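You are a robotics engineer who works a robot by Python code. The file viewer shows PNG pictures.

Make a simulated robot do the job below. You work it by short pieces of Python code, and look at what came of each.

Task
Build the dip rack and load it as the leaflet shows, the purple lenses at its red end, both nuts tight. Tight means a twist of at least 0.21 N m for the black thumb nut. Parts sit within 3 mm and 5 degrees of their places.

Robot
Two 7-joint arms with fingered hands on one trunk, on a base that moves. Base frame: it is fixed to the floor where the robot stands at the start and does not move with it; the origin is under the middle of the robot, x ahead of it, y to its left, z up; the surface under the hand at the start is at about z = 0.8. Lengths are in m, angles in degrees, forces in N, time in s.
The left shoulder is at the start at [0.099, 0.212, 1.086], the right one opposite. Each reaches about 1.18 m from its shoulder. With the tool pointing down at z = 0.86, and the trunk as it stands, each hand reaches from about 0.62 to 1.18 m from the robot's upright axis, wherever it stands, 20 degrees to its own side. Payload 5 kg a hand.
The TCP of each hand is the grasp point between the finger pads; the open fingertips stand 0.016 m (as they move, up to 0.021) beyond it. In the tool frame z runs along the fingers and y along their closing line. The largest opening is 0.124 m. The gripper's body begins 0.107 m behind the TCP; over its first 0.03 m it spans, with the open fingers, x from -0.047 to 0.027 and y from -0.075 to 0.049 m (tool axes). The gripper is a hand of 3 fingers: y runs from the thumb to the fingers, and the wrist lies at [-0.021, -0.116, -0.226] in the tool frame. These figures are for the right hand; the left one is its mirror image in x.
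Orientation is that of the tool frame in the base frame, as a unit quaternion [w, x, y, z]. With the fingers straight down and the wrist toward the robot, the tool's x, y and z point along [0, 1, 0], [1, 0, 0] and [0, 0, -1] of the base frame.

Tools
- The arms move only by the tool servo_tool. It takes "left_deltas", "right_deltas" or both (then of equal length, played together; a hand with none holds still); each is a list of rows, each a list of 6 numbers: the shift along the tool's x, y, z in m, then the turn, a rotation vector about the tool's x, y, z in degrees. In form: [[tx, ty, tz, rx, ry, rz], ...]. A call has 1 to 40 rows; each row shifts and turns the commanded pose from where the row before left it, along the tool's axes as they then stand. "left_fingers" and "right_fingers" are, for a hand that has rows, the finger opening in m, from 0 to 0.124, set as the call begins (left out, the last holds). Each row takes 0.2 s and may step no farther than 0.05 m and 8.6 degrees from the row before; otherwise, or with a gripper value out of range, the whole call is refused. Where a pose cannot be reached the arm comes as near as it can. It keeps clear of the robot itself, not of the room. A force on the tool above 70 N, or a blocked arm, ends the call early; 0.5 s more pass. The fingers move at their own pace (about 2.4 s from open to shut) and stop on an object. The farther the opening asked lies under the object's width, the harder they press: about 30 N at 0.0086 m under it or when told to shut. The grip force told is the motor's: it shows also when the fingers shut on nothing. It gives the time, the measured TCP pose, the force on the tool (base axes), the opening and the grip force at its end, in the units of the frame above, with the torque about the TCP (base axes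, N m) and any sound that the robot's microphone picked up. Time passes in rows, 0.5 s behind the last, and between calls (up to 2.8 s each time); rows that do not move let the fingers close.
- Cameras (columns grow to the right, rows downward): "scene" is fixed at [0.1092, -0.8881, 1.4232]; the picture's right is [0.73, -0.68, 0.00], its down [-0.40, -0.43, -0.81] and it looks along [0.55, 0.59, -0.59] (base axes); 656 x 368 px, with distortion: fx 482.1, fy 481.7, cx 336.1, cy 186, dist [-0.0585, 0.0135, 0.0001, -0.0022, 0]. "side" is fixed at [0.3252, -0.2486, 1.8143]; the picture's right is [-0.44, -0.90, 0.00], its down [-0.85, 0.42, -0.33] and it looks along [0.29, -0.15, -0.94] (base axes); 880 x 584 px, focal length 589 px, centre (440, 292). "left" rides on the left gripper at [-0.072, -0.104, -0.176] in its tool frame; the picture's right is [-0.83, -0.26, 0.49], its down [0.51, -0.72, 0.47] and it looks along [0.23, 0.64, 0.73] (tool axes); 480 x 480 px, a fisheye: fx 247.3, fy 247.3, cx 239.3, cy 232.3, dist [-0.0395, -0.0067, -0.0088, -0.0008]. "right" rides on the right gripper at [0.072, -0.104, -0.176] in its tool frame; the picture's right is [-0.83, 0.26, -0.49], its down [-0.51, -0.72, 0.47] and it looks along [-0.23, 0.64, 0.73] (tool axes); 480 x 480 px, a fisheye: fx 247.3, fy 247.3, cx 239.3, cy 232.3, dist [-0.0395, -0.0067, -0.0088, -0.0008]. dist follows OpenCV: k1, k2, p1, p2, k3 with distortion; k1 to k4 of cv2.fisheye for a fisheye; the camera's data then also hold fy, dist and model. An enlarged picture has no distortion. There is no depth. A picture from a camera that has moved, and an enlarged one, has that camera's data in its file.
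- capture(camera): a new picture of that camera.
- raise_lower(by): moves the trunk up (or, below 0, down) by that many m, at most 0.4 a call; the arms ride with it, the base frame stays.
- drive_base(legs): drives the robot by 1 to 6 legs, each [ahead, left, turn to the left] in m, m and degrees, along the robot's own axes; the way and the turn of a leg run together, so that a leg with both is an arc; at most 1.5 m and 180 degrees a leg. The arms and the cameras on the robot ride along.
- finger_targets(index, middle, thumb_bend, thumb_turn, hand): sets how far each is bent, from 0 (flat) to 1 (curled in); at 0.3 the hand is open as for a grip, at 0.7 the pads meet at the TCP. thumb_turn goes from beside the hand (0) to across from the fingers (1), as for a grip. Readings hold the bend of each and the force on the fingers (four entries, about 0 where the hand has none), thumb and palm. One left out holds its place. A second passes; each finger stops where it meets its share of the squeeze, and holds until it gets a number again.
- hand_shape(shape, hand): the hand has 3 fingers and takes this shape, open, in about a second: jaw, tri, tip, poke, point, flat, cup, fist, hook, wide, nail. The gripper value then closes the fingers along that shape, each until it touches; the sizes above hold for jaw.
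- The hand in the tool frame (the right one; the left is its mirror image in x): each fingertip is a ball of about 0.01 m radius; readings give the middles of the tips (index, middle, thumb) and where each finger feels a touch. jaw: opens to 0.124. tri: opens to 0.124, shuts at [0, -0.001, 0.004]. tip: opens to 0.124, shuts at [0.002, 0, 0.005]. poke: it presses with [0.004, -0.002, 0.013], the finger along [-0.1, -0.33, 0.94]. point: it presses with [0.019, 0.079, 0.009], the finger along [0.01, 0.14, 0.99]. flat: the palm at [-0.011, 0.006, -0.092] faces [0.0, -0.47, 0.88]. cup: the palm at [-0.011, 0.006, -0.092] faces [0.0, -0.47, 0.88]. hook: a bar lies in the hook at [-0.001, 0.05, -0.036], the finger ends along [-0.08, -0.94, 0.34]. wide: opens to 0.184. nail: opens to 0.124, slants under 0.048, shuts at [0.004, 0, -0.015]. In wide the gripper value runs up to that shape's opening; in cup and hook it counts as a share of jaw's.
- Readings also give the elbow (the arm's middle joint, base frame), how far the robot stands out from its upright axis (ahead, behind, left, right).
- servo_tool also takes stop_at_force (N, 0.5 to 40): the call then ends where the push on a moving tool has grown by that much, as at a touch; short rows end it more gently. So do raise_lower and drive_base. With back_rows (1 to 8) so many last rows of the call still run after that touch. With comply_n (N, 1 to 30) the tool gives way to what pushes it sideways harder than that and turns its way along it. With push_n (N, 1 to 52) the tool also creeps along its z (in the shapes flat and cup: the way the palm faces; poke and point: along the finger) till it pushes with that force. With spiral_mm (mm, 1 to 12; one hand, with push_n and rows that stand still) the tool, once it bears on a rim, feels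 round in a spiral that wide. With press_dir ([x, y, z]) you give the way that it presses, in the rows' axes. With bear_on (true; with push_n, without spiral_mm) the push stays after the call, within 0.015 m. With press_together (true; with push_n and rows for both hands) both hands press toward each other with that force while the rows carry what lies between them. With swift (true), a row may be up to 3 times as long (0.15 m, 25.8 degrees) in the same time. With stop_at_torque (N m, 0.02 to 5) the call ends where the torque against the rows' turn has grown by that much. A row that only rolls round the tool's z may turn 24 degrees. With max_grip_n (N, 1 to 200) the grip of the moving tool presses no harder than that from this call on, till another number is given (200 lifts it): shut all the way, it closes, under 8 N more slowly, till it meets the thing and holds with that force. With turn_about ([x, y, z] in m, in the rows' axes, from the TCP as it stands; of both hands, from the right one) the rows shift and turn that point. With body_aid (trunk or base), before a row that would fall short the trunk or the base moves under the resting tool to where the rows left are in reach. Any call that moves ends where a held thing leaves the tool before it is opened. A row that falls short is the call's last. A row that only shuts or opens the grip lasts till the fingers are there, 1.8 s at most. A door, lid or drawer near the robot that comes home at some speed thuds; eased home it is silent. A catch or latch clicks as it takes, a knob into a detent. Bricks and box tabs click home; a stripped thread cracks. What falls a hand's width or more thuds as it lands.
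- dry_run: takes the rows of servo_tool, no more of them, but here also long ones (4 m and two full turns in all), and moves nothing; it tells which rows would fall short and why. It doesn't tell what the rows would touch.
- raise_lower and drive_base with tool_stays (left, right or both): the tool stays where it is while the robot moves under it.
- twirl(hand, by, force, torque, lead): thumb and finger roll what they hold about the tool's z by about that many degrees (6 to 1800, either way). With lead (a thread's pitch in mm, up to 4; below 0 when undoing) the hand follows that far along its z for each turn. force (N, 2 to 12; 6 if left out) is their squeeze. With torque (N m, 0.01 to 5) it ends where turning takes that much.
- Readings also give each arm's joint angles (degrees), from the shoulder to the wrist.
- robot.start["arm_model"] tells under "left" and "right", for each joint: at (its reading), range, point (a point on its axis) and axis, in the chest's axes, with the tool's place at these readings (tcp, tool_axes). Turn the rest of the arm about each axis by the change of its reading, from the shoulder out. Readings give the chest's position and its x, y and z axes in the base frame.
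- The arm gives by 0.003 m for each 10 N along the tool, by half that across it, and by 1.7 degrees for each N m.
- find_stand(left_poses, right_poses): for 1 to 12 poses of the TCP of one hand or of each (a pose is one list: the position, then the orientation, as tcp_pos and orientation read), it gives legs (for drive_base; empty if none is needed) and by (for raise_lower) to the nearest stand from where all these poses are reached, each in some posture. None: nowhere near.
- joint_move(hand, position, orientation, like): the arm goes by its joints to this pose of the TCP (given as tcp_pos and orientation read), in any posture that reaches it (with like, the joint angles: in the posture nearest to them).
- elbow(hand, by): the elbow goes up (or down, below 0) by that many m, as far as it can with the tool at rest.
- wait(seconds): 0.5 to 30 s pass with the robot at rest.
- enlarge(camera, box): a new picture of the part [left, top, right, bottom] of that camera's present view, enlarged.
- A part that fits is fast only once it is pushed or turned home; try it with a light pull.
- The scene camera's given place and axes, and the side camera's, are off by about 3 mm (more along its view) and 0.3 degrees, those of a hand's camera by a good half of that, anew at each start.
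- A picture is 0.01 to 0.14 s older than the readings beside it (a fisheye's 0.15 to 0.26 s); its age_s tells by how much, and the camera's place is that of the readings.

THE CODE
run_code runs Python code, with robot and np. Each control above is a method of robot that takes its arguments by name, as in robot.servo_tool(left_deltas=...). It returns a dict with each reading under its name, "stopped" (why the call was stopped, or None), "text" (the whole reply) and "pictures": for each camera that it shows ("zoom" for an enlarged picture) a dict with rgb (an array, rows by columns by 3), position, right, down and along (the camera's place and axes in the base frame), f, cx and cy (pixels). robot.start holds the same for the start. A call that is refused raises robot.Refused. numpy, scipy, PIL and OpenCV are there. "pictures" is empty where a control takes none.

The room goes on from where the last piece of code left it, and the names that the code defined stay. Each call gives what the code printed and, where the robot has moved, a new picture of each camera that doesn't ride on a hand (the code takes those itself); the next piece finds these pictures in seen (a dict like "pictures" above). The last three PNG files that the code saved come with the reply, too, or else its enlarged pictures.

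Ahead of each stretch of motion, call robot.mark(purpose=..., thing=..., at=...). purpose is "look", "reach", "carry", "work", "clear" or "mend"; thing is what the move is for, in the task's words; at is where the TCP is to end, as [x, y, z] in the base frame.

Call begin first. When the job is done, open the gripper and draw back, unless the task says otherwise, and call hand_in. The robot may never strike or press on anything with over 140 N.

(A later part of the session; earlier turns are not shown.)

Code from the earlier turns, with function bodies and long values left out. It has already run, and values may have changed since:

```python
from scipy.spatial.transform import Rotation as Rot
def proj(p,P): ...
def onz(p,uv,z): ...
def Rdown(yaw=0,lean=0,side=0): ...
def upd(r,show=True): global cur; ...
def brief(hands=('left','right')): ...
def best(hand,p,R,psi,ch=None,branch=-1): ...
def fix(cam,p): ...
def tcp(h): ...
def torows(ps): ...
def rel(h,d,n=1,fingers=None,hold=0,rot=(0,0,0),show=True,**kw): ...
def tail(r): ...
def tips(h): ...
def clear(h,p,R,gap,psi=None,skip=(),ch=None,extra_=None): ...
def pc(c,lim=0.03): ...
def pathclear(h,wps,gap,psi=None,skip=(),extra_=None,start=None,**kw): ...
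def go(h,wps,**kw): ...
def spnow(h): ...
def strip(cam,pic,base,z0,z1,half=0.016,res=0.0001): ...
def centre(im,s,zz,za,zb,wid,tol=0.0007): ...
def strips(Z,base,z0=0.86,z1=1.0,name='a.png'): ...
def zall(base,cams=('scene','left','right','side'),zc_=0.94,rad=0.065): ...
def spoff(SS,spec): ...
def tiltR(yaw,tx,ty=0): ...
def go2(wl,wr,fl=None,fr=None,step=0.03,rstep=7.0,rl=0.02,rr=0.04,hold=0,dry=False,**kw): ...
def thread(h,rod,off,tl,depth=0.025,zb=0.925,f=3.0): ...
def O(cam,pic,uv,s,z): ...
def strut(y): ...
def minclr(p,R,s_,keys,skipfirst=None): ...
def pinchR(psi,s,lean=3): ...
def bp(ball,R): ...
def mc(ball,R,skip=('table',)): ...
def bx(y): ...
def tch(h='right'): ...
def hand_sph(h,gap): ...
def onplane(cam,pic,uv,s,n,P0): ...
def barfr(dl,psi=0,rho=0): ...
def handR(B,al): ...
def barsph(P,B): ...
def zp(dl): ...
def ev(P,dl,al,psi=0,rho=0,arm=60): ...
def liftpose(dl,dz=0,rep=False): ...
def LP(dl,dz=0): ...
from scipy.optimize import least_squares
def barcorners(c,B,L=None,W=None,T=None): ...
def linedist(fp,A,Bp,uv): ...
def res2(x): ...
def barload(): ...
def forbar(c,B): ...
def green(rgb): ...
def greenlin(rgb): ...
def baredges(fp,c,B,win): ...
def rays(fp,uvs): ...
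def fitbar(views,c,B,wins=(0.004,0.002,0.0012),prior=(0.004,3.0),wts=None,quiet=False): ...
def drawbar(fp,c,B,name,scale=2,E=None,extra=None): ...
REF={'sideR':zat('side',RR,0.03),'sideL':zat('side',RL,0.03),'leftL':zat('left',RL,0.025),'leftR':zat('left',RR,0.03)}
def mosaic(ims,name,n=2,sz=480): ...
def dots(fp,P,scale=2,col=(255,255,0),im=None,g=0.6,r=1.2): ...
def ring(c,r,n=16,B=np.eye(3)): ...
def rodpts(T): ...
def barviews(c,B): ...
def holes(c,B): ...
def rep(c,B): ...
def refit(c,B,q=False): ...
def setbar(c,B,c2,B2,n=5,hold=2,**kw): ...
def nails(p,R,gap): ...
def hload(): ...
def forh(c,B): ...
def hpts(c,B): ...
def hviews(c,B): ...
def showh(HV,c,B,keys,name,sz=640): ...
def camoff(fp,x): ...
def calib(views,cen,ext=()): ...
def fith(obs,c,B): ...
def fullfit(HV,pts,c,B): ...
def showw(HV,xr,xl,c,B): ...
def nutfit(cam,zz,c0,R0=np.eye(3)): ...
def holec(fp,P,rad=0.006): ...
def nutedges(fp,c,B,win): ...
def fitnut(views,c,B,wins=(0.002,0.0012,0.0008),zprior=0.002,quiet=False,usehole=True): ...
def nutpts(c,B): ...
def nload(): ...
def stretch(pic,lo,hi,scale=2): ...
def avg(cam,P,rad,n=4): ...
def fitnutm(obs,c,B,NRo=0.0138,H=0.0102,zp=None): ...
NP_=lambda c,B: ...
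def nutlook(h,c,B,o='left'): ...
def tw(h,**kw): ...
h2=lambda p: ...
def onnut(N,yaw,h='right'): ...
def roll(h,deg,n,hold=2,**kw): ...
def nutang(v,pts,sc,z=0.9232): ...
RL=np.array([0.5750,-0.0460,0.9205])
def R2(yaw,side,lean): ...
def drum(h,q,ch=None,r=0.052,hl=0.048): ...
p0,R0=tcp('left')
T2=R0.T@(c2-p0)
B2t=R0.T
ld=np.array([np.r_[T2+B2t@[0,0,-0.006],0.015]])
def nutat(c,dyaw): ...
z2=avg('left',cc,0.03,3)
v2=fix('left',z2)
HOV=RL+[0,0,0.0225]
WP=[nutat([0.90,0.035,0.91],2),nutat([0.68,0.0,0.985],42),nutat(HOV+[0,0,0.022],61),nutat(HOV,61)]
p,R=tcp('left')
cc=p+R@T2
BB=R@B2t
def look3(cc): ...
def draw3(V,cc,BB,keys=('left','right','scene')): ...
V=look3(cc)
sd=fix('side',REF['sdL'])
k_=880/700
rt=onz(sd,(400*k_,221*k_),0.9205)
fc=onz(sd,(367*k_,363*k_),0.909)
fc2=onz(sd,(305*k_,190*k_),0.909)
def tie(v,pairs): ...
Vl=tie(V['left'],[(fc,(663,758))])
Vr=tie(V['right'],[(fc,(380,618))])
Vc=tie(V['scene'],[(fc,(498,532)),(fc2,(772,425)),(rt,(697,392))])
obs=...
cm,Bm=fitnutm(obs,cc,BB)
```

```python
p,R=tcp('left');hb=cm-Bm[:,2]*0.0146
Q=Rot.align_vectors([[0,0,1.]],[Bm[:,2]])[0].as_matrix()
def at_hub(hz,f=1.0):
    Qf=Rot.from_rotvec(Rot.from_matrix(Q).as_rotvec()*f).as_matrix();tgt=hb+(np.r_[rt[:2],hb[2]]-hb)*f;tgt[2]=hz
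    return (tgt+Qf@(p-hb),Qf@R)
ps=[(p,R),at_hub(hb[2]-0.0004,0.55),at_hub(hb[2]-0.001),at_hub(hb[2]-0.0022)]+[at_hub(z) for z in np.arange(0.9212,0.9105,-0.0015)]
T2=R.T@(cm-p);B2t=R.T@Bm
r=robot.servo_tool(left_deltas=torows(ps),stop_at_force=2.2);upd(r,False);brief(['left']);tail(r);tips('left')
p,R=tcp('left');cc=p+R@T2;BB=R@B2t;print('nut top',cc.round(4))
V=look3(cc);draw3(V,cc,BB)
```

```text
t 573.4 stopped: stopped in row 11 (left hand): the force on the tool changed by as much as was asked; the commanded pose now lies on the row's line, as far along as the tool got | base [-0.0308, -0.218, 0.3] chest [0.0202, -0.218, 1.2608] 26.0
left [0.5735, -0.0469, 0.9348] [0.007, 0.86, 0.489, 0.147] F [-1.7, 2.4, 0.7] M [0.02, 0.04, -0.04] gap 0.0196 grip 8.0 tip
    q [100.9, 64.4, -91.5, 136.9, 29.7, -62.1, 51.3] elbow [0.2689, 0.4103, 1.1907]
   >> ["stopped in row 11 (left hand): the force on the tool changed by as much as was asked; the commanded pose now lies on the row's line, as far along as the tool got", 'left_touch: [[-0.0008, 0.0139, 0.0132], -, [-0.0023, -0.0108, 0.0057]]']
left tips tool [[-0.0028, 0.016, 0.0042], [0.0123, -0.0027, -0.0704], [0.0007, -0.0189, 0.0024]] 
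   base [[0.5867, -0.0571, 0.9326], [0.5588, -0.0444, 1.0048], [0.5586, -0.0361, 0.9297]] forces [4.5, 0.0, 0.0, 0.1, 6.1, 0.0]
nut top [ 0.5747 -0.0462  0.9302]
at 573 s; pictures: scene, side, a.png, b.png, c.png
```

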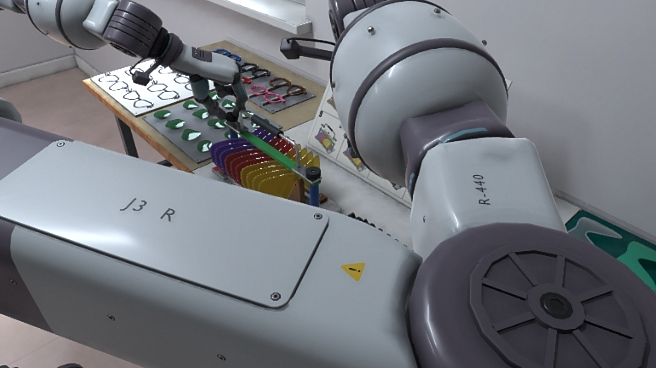

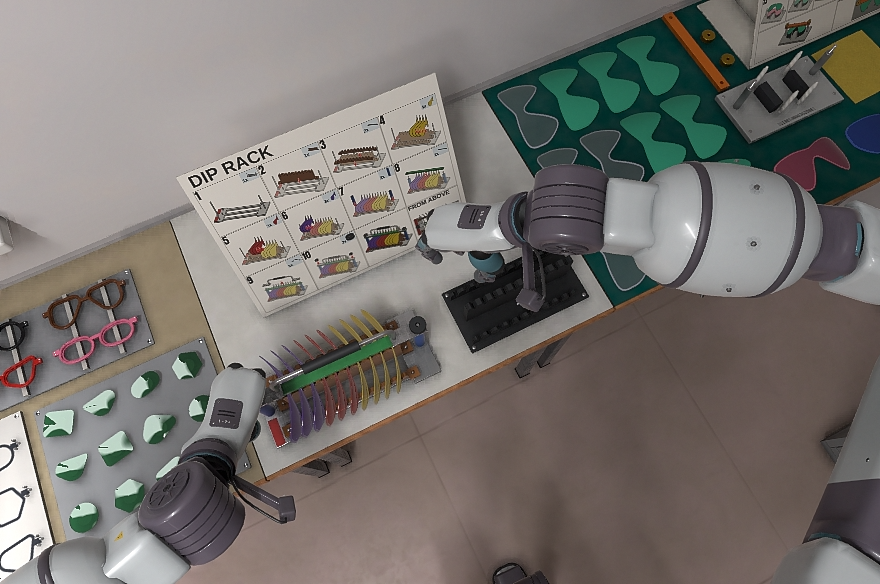

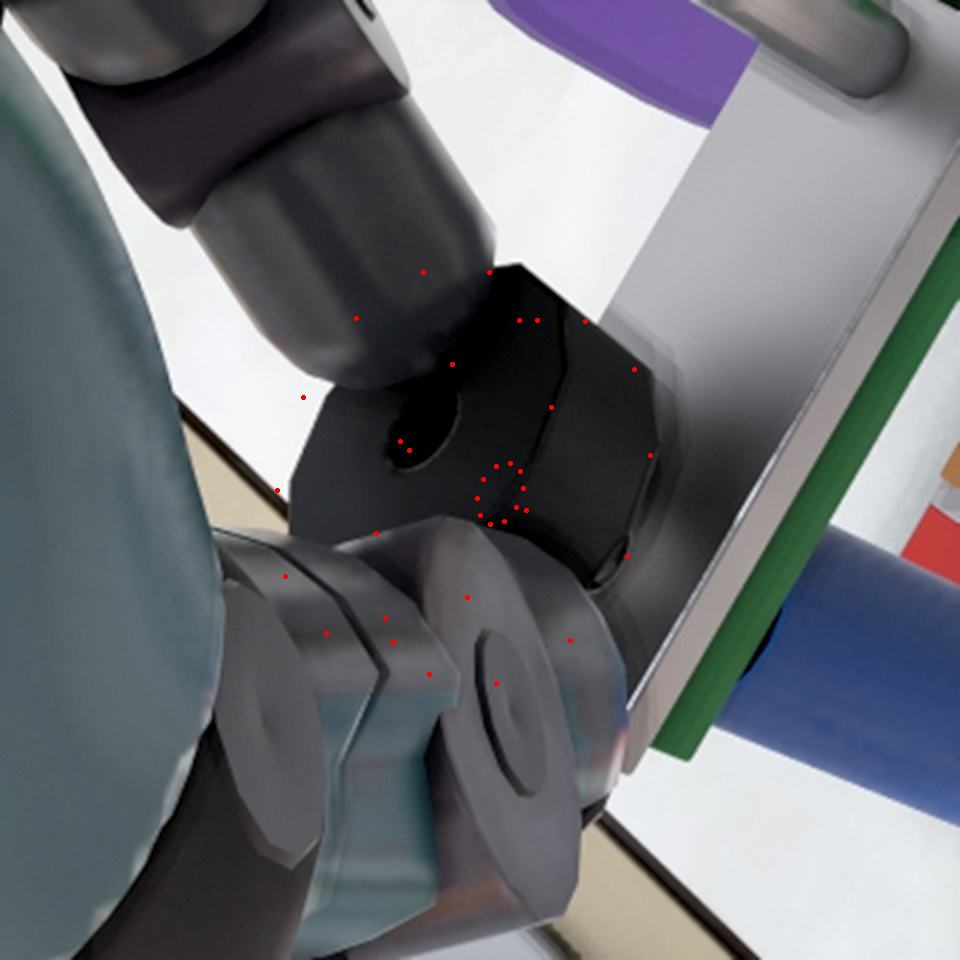

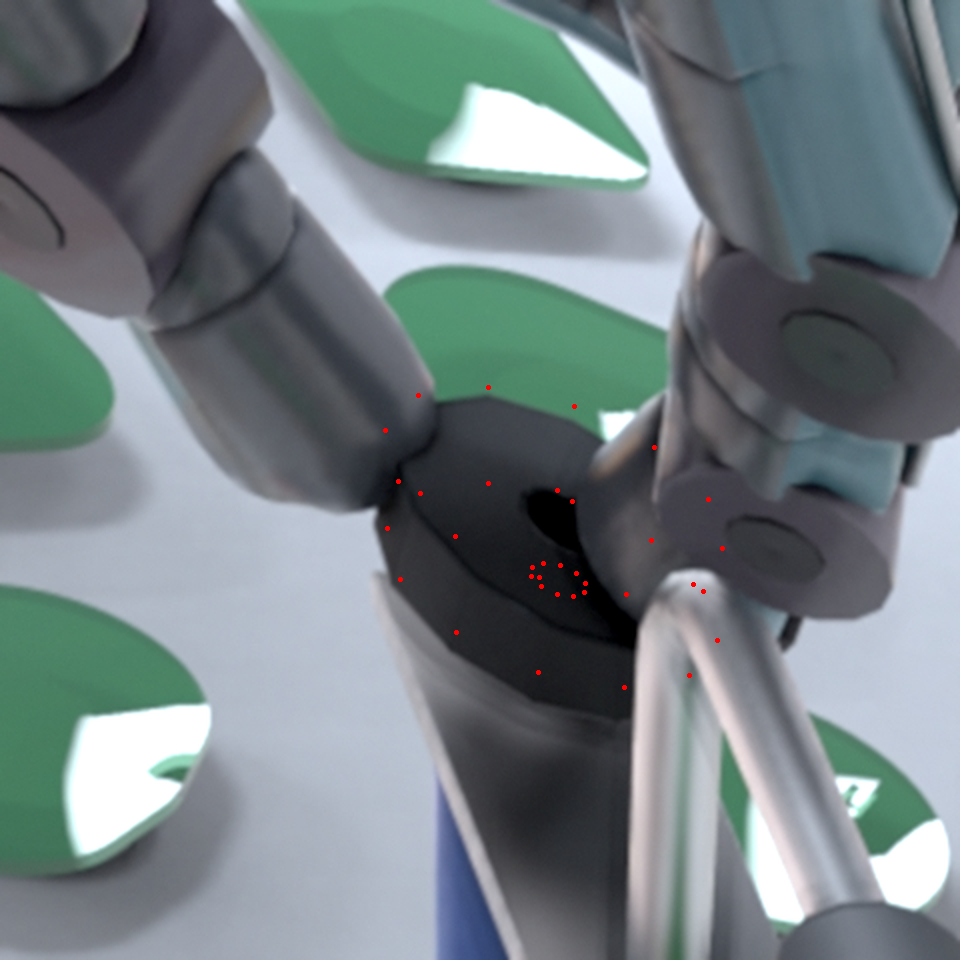

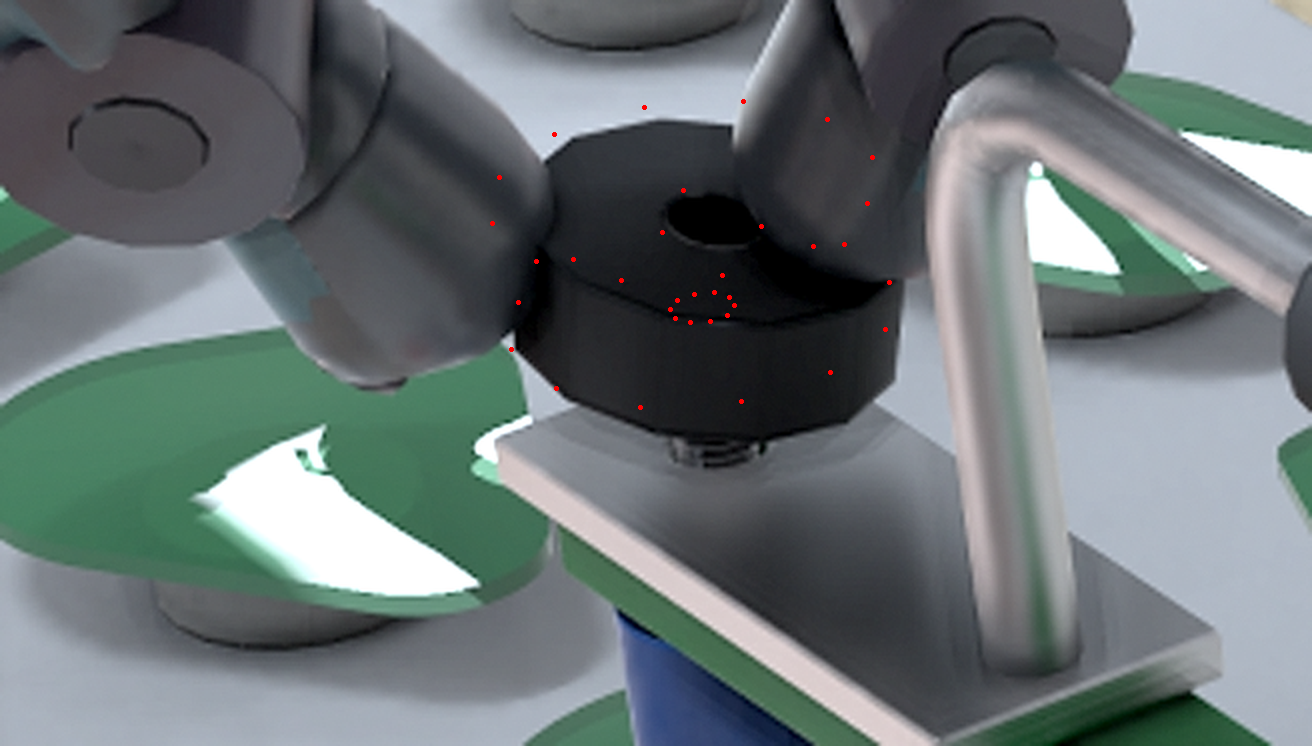

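```python
robot.mark(purpose='clear',thing='second black thumb nut',at=[float(x) for x in tcp('left')[0]])
r=rel('left',[0,0,0],n=1,fingers=0.042,hold=3);tips('left')
cc=np.array([rt[0],rt[1],0.928]);BB=np.eye(3)
V=look3(cc);draw3(V,cc,BB)
```

```text
t 575.4 stopped: None | base [-0.0308, -0.218, 0.3] chest [0.0205, -0.218, 1.2608] 26.0
left [0.5751, -0.047, 0.9344] [0.007, 0.86, 0.489, 0.147] F [-0.2, 0.1, 0.2] M [-0.01, -0.01, -0.01] gap 0.0437 grip 0.0 tip
    q [100.8, 64.3, -91.5, 136.8, 29.6, -62.1, 51.3] elbow [0.2671, 0.4105, 1.1873]
   >> ['left_mean force: [-0.62, 0.59, 0.71]', 'right_mean force: [-0.06, 0.13, -0.17]']
left tips tool [[-0.0015, 0.0317, 0.0049], [0.0128, -0.004, -0.0566], [0.0, -0.0316, 0.003]] 
   base [[0.6022, -0.0642, 0.9343], [0.5632, -0.0416, 0.9911], [0.5494, -0.0301, 0.9266]] forces [0.0, 0.0, 0.1, 0.1, 0.0, 0.1]
at 575 s; pictures: scene, side, a.png, b.png, c.png
```

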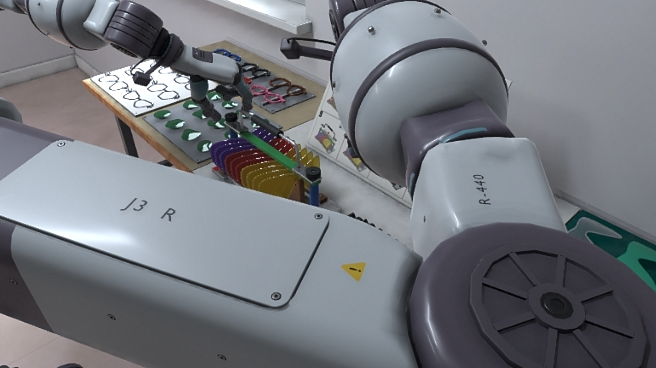

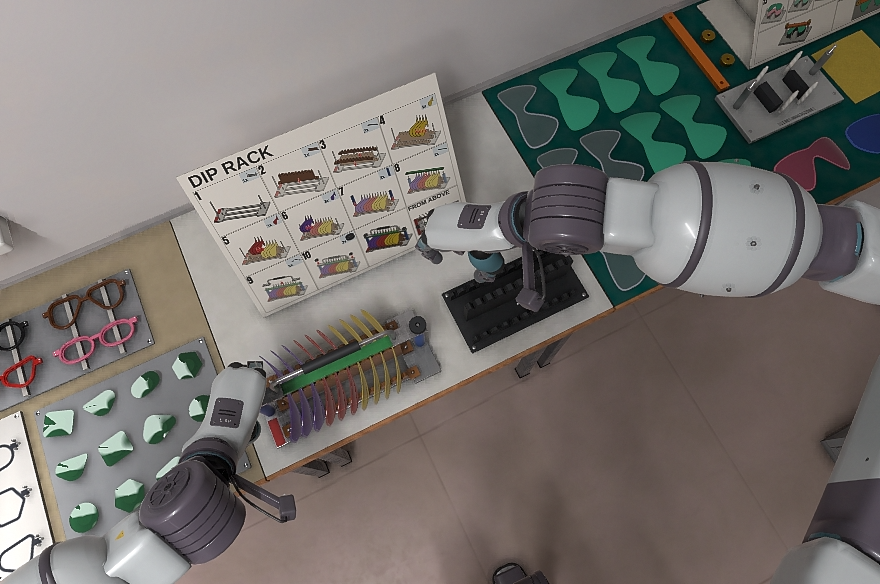

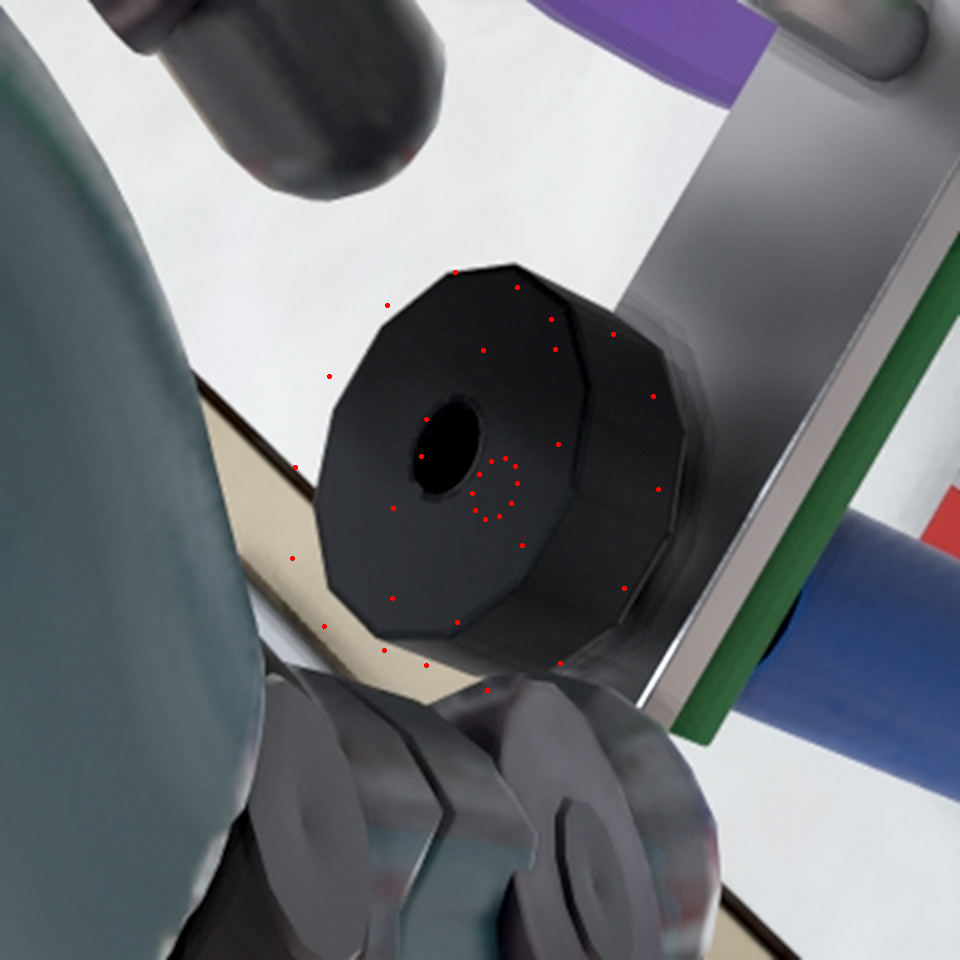

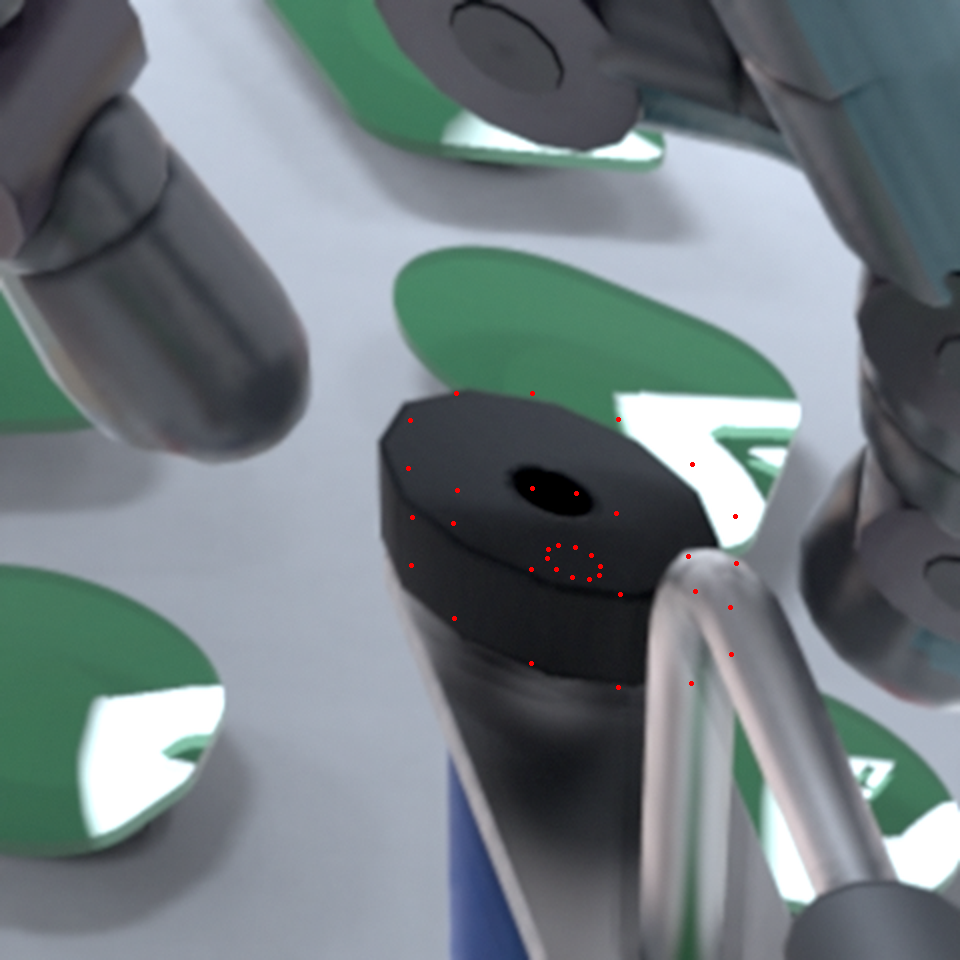

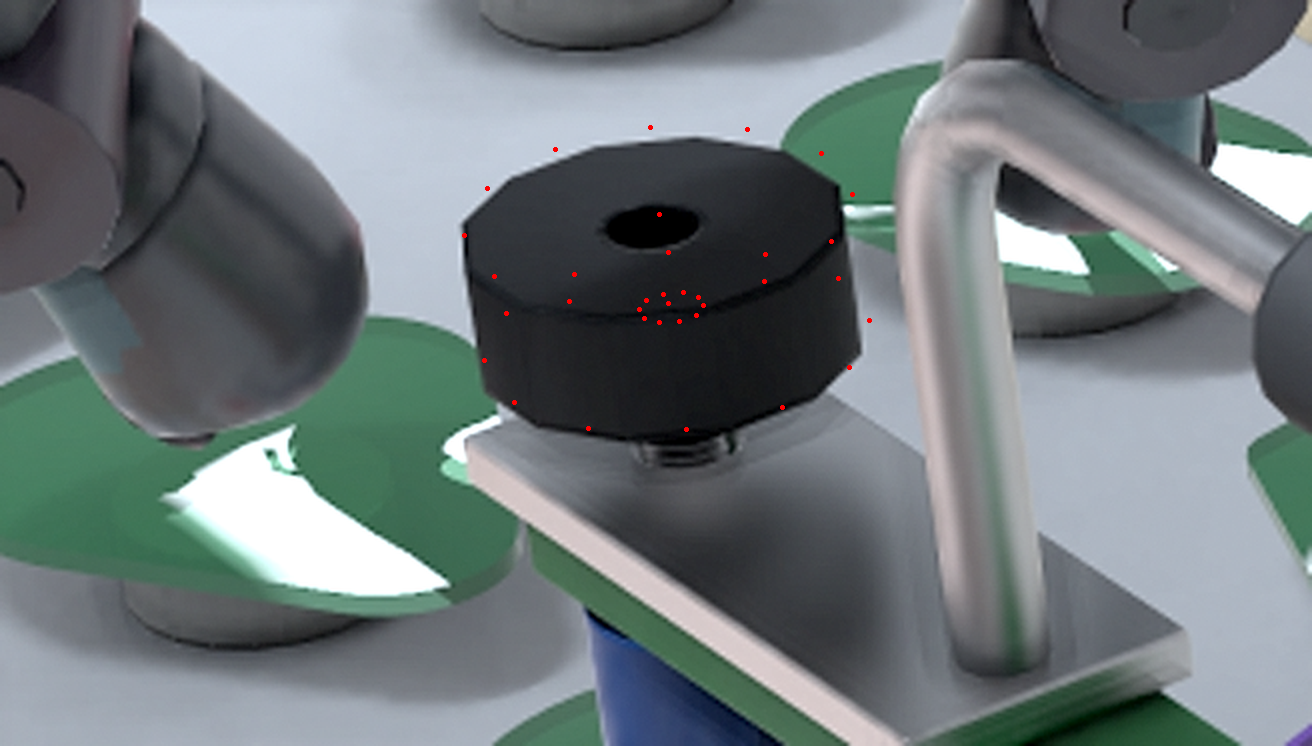

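```python
TMl=np.array([-0.001,-0.0003,0.004])
def onL(zb,yaw,d=(0,0)):
    R=Rdown(yaw,1.0);return (np.array([rt[0]+d[0],rt[1]+d[1],zb])-R@TMl,R)
for y in(25,15,0,-20,-45): print(y,[ (ps,b[1].round(0).tolist(),round(b[2])) for ps in(75,90) for b in[best('left',*onL(0.9225,y),ps)] if b],pc(clear('left',*onL(0.919,y),0.04,psi=85),0.02))
tgt=onL(0.9225,12)
pathclear('left',[tgt],0.042,psi=85)
robot.mark(purpose='reach',thing='second black thumb nut',at=[float(x) for x in tgt[0].round(4)])
t=go('left',[tgt],dry=True);assert 'every row' in t
r=go('left',[tgt],fingers=0.038,hold=3);tips('left')
cc=np.array([rt[0],rt[1],0.927]);V=look3(cc);draw3(V,cc,BB,keys=('left','side','scene'))
```

```text
25 [(75, [84.0, 51.0, -70.0, 133.0, 34.0, -105.0, 94.0], 10), (90, [106.0, 52.0, -94.0, 133.0, 41.0, -96.0, 105.0], 11)] foot 8(thumb0.0), bar 12(thumb0.0), rods 16(thumb0.0), spL 19(thumb0.0)
15 [(75, [82.0, 53.0, -67.0, 133.0, 34.0, -97.0, 84.0], 11), (90, [105.0, 56.0, -93.0, 133.0, 39.0, -89.0, 95.0], 11)] foot 10(thumb0.0), bar 13(thumb0.0), rods 15(thumb0.0), spL 19(thumb0.0)
0 [(75, [79.0, 57.0, -63.0, 134.0, 36.0, -86.0, 69.0], 10), (90, [103.0, 60.0, -91.0, 134.0, 40.0, -77.0, 80.0], 10)] foot 10(thumb0.0), bar 14(thumb0.0), rods 15(thumb0.0), spL 19(thumb0.0)
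-20 [(75, [74.0, 60.0, -57.0, 131.0, 45.0, -72.0, 46.0], 13), (90, [101.0, 64.0, -89.0, 131.0, 46.0, -62.0, 57.0], 13)] foot 8(index0.0), bar 12(thumb0.0), rods 15(thumb0.0), spL 18(thumb0.0)
-45 [(75, [73.0, 62.0, -54.0, 126.0, 65.0, -61.0, 13.0], 18), (90, [100.0, 66.0, -86.0, 126.0, 67.0, -49.0, 20.0], 18)] foot 2(index0.0), bar 8(index0.0), handle 14(index1.5), rods 15(thumb0.0), lenses 17(index0.0), spL 18(thumb0.0)
foot 12(thumb0.0@1), rods 15(thumb0.0@0), bar 16(thumb0.0@1), handle 17(index1.2@0), spL 22(thumb0.0@17), lenses 29(index0.0@0)
9 every row is in reach
left fingertips at the last pose, as now bent (base frame): [[0.605, -0.039, 0.922], [0.567, -0.033, 0.983], [0.543, -0.052, 0.922]]
t 577.9 stopped: None | base [-0.0308, -0.218, 0.3] chest [0.0213, -0.2164, 1.2637] 25.9
left [0.5752, -0.0444, 0.9262] [0.007, 0.627, 0.779, 0.01] F [-0.7, 0.1, -0.2] M [-0.05, -0.02, 0.01] gap 0.0376 grip 0.1 tip
    q [96.9, 56.1, -84.7, 133.6, 36.8, -89.3, 89.5] elbow [0.3187, 0.3729, 1.1617]
   >> ['left_mean force: [-0.36, 0.0, -0.02]', 'right_mean force: [0.23, 0.21, -0.03]']
left tips tool [[-0.0007, 0.0286, 0.0049], [0.0131, -0.0046, -0.056], [-0.0001, -0.0299, 0.0041]] 
   base [[0.6034, -0.0389, 0.922], [0.5666, -0.033, 0.9821], [0.5461, -0.0509, 0.9214]] forces [0.1, 0.0, 0.0, 0.1, 0.1, 0.1]
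at 578 s; pictures: scene, side, a.png, b.png, c.png
```

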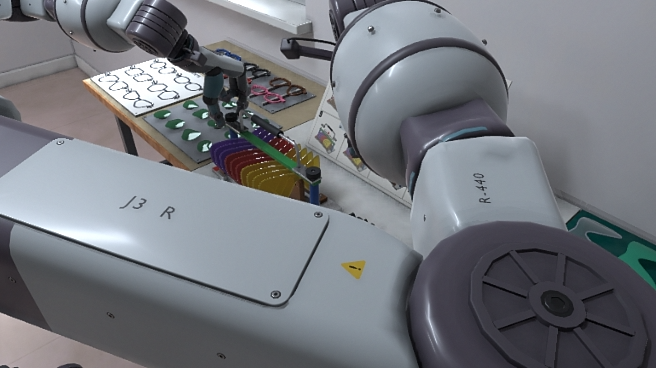

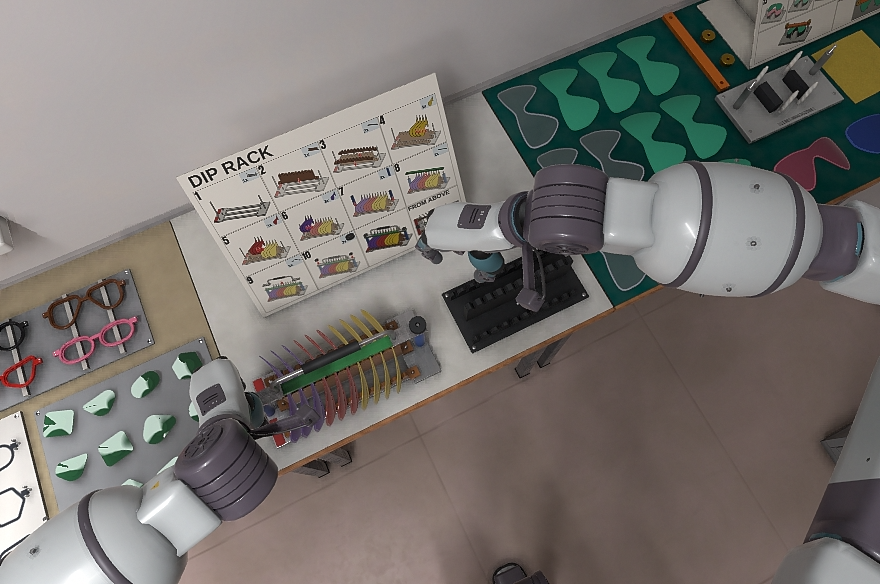

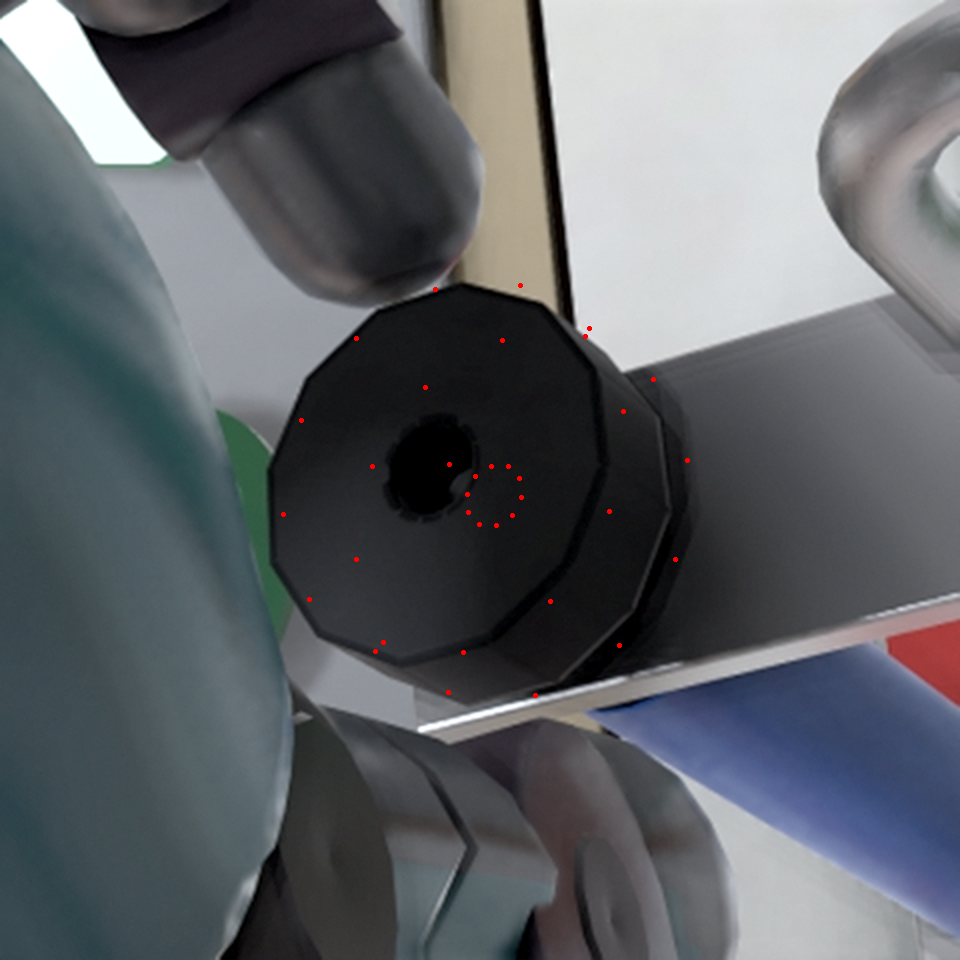

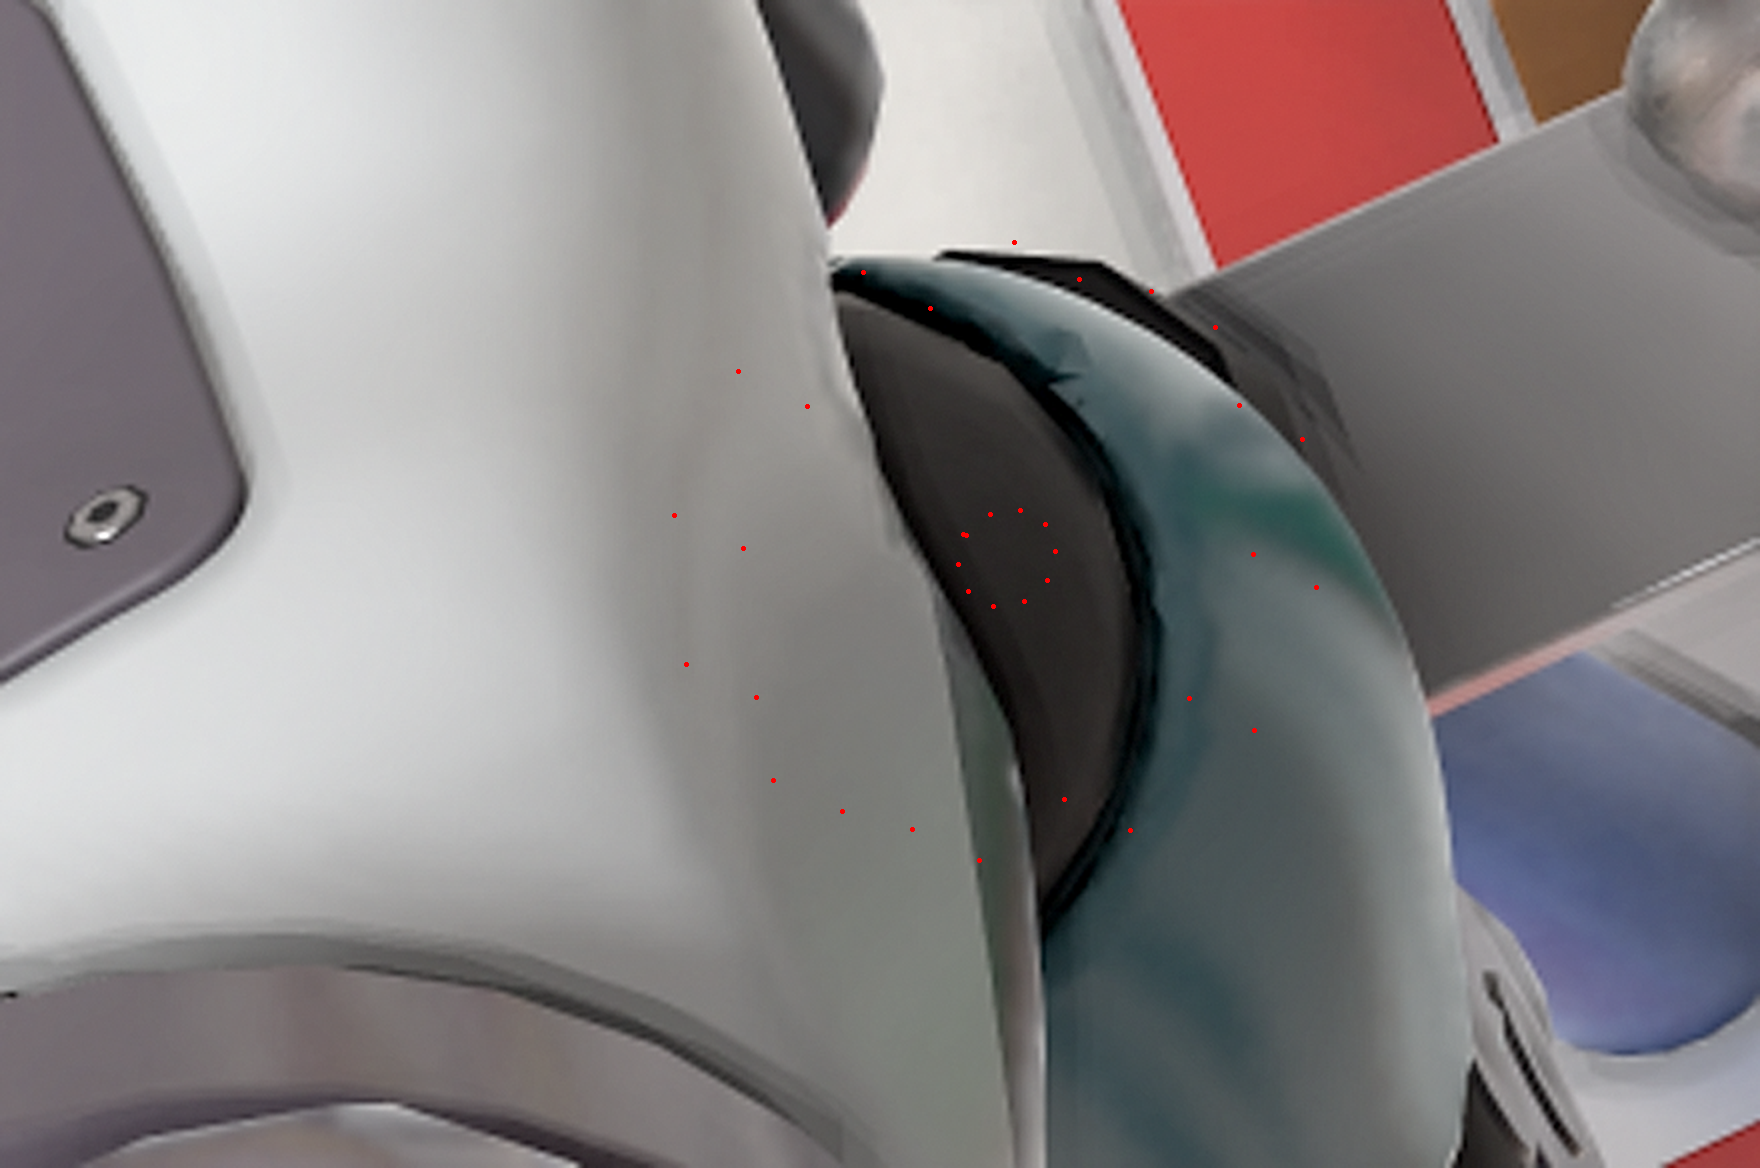

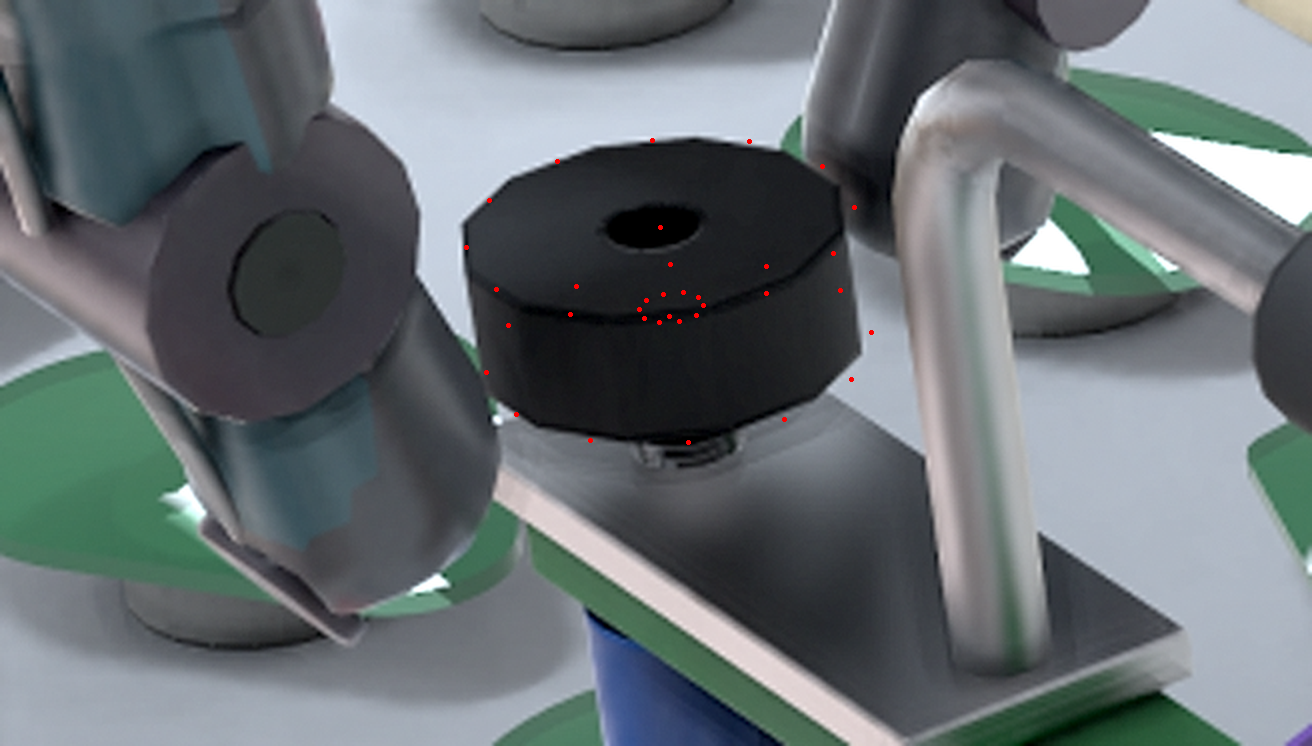

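```python
def tw(h,**kw):
    r=robot.twirl(hand=h,**kw);upd(r,False)
    L=r['text'].split('\n');i=[k for k,l in enumerate(L) if l.startswith('chest axes')][0]
    print(L[0],L[i+1:],[l for l in L if 'sound' in l or 'touch' in l]);brief([h]);tips(h);return r
robot.mark(purpose='work',thing='second black thumb nut',at=[0.575,-0.045,0.9235])
r=tw('left',by=1080,force=6,torque=0.1,lead=1.0)
cc=np.array([rt[0],rt[1],0.9235]);V=look3(cc);draw3(V,cc,BB,keys=('left','right','scene'))
```

```text
t: 646.9 ['fingers rolled: 1071.0', 'strokes: 29', 'stopped: the twist at the wrist rose to the torque asked for'] []
t 646.9 stopped: the twist at the wrist rose to the torque asked for | base [-0.0308, -0.218, 0.3] chest [0.0212, -0.2164, 1.2637] 25.9
left [0.5749, -0.0442, 0.9264] [0.006, 0.63, 0.776, 0.007] F [0.8, -1.2, 0.1] M [0.03, 0.03, 0.03] gap 0.0443 grip 0.1 tip
    q [96.3, 56.3, -84.0, 133.6, 36.9, -89.0, 88.8] elbow [0.3166, 0.3735, 1.1608]
left tips tool [[-0.0012, 0.0315, 0.0049], [0.0131, -0.0036, -0.0566], [0.0, -0.0319, 0.0032]] 
   base [[0.6061, -0.0389, 0.9221], [0.5677, -0.0323, 0.9829], [0.5437, -0.0507, 0.9226]] forces [0.0, 0.0, 0.0, 0.0, 0.0, 0.0]
at 647 s; pictures: scene, side, a.png, b.png, c.png
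```

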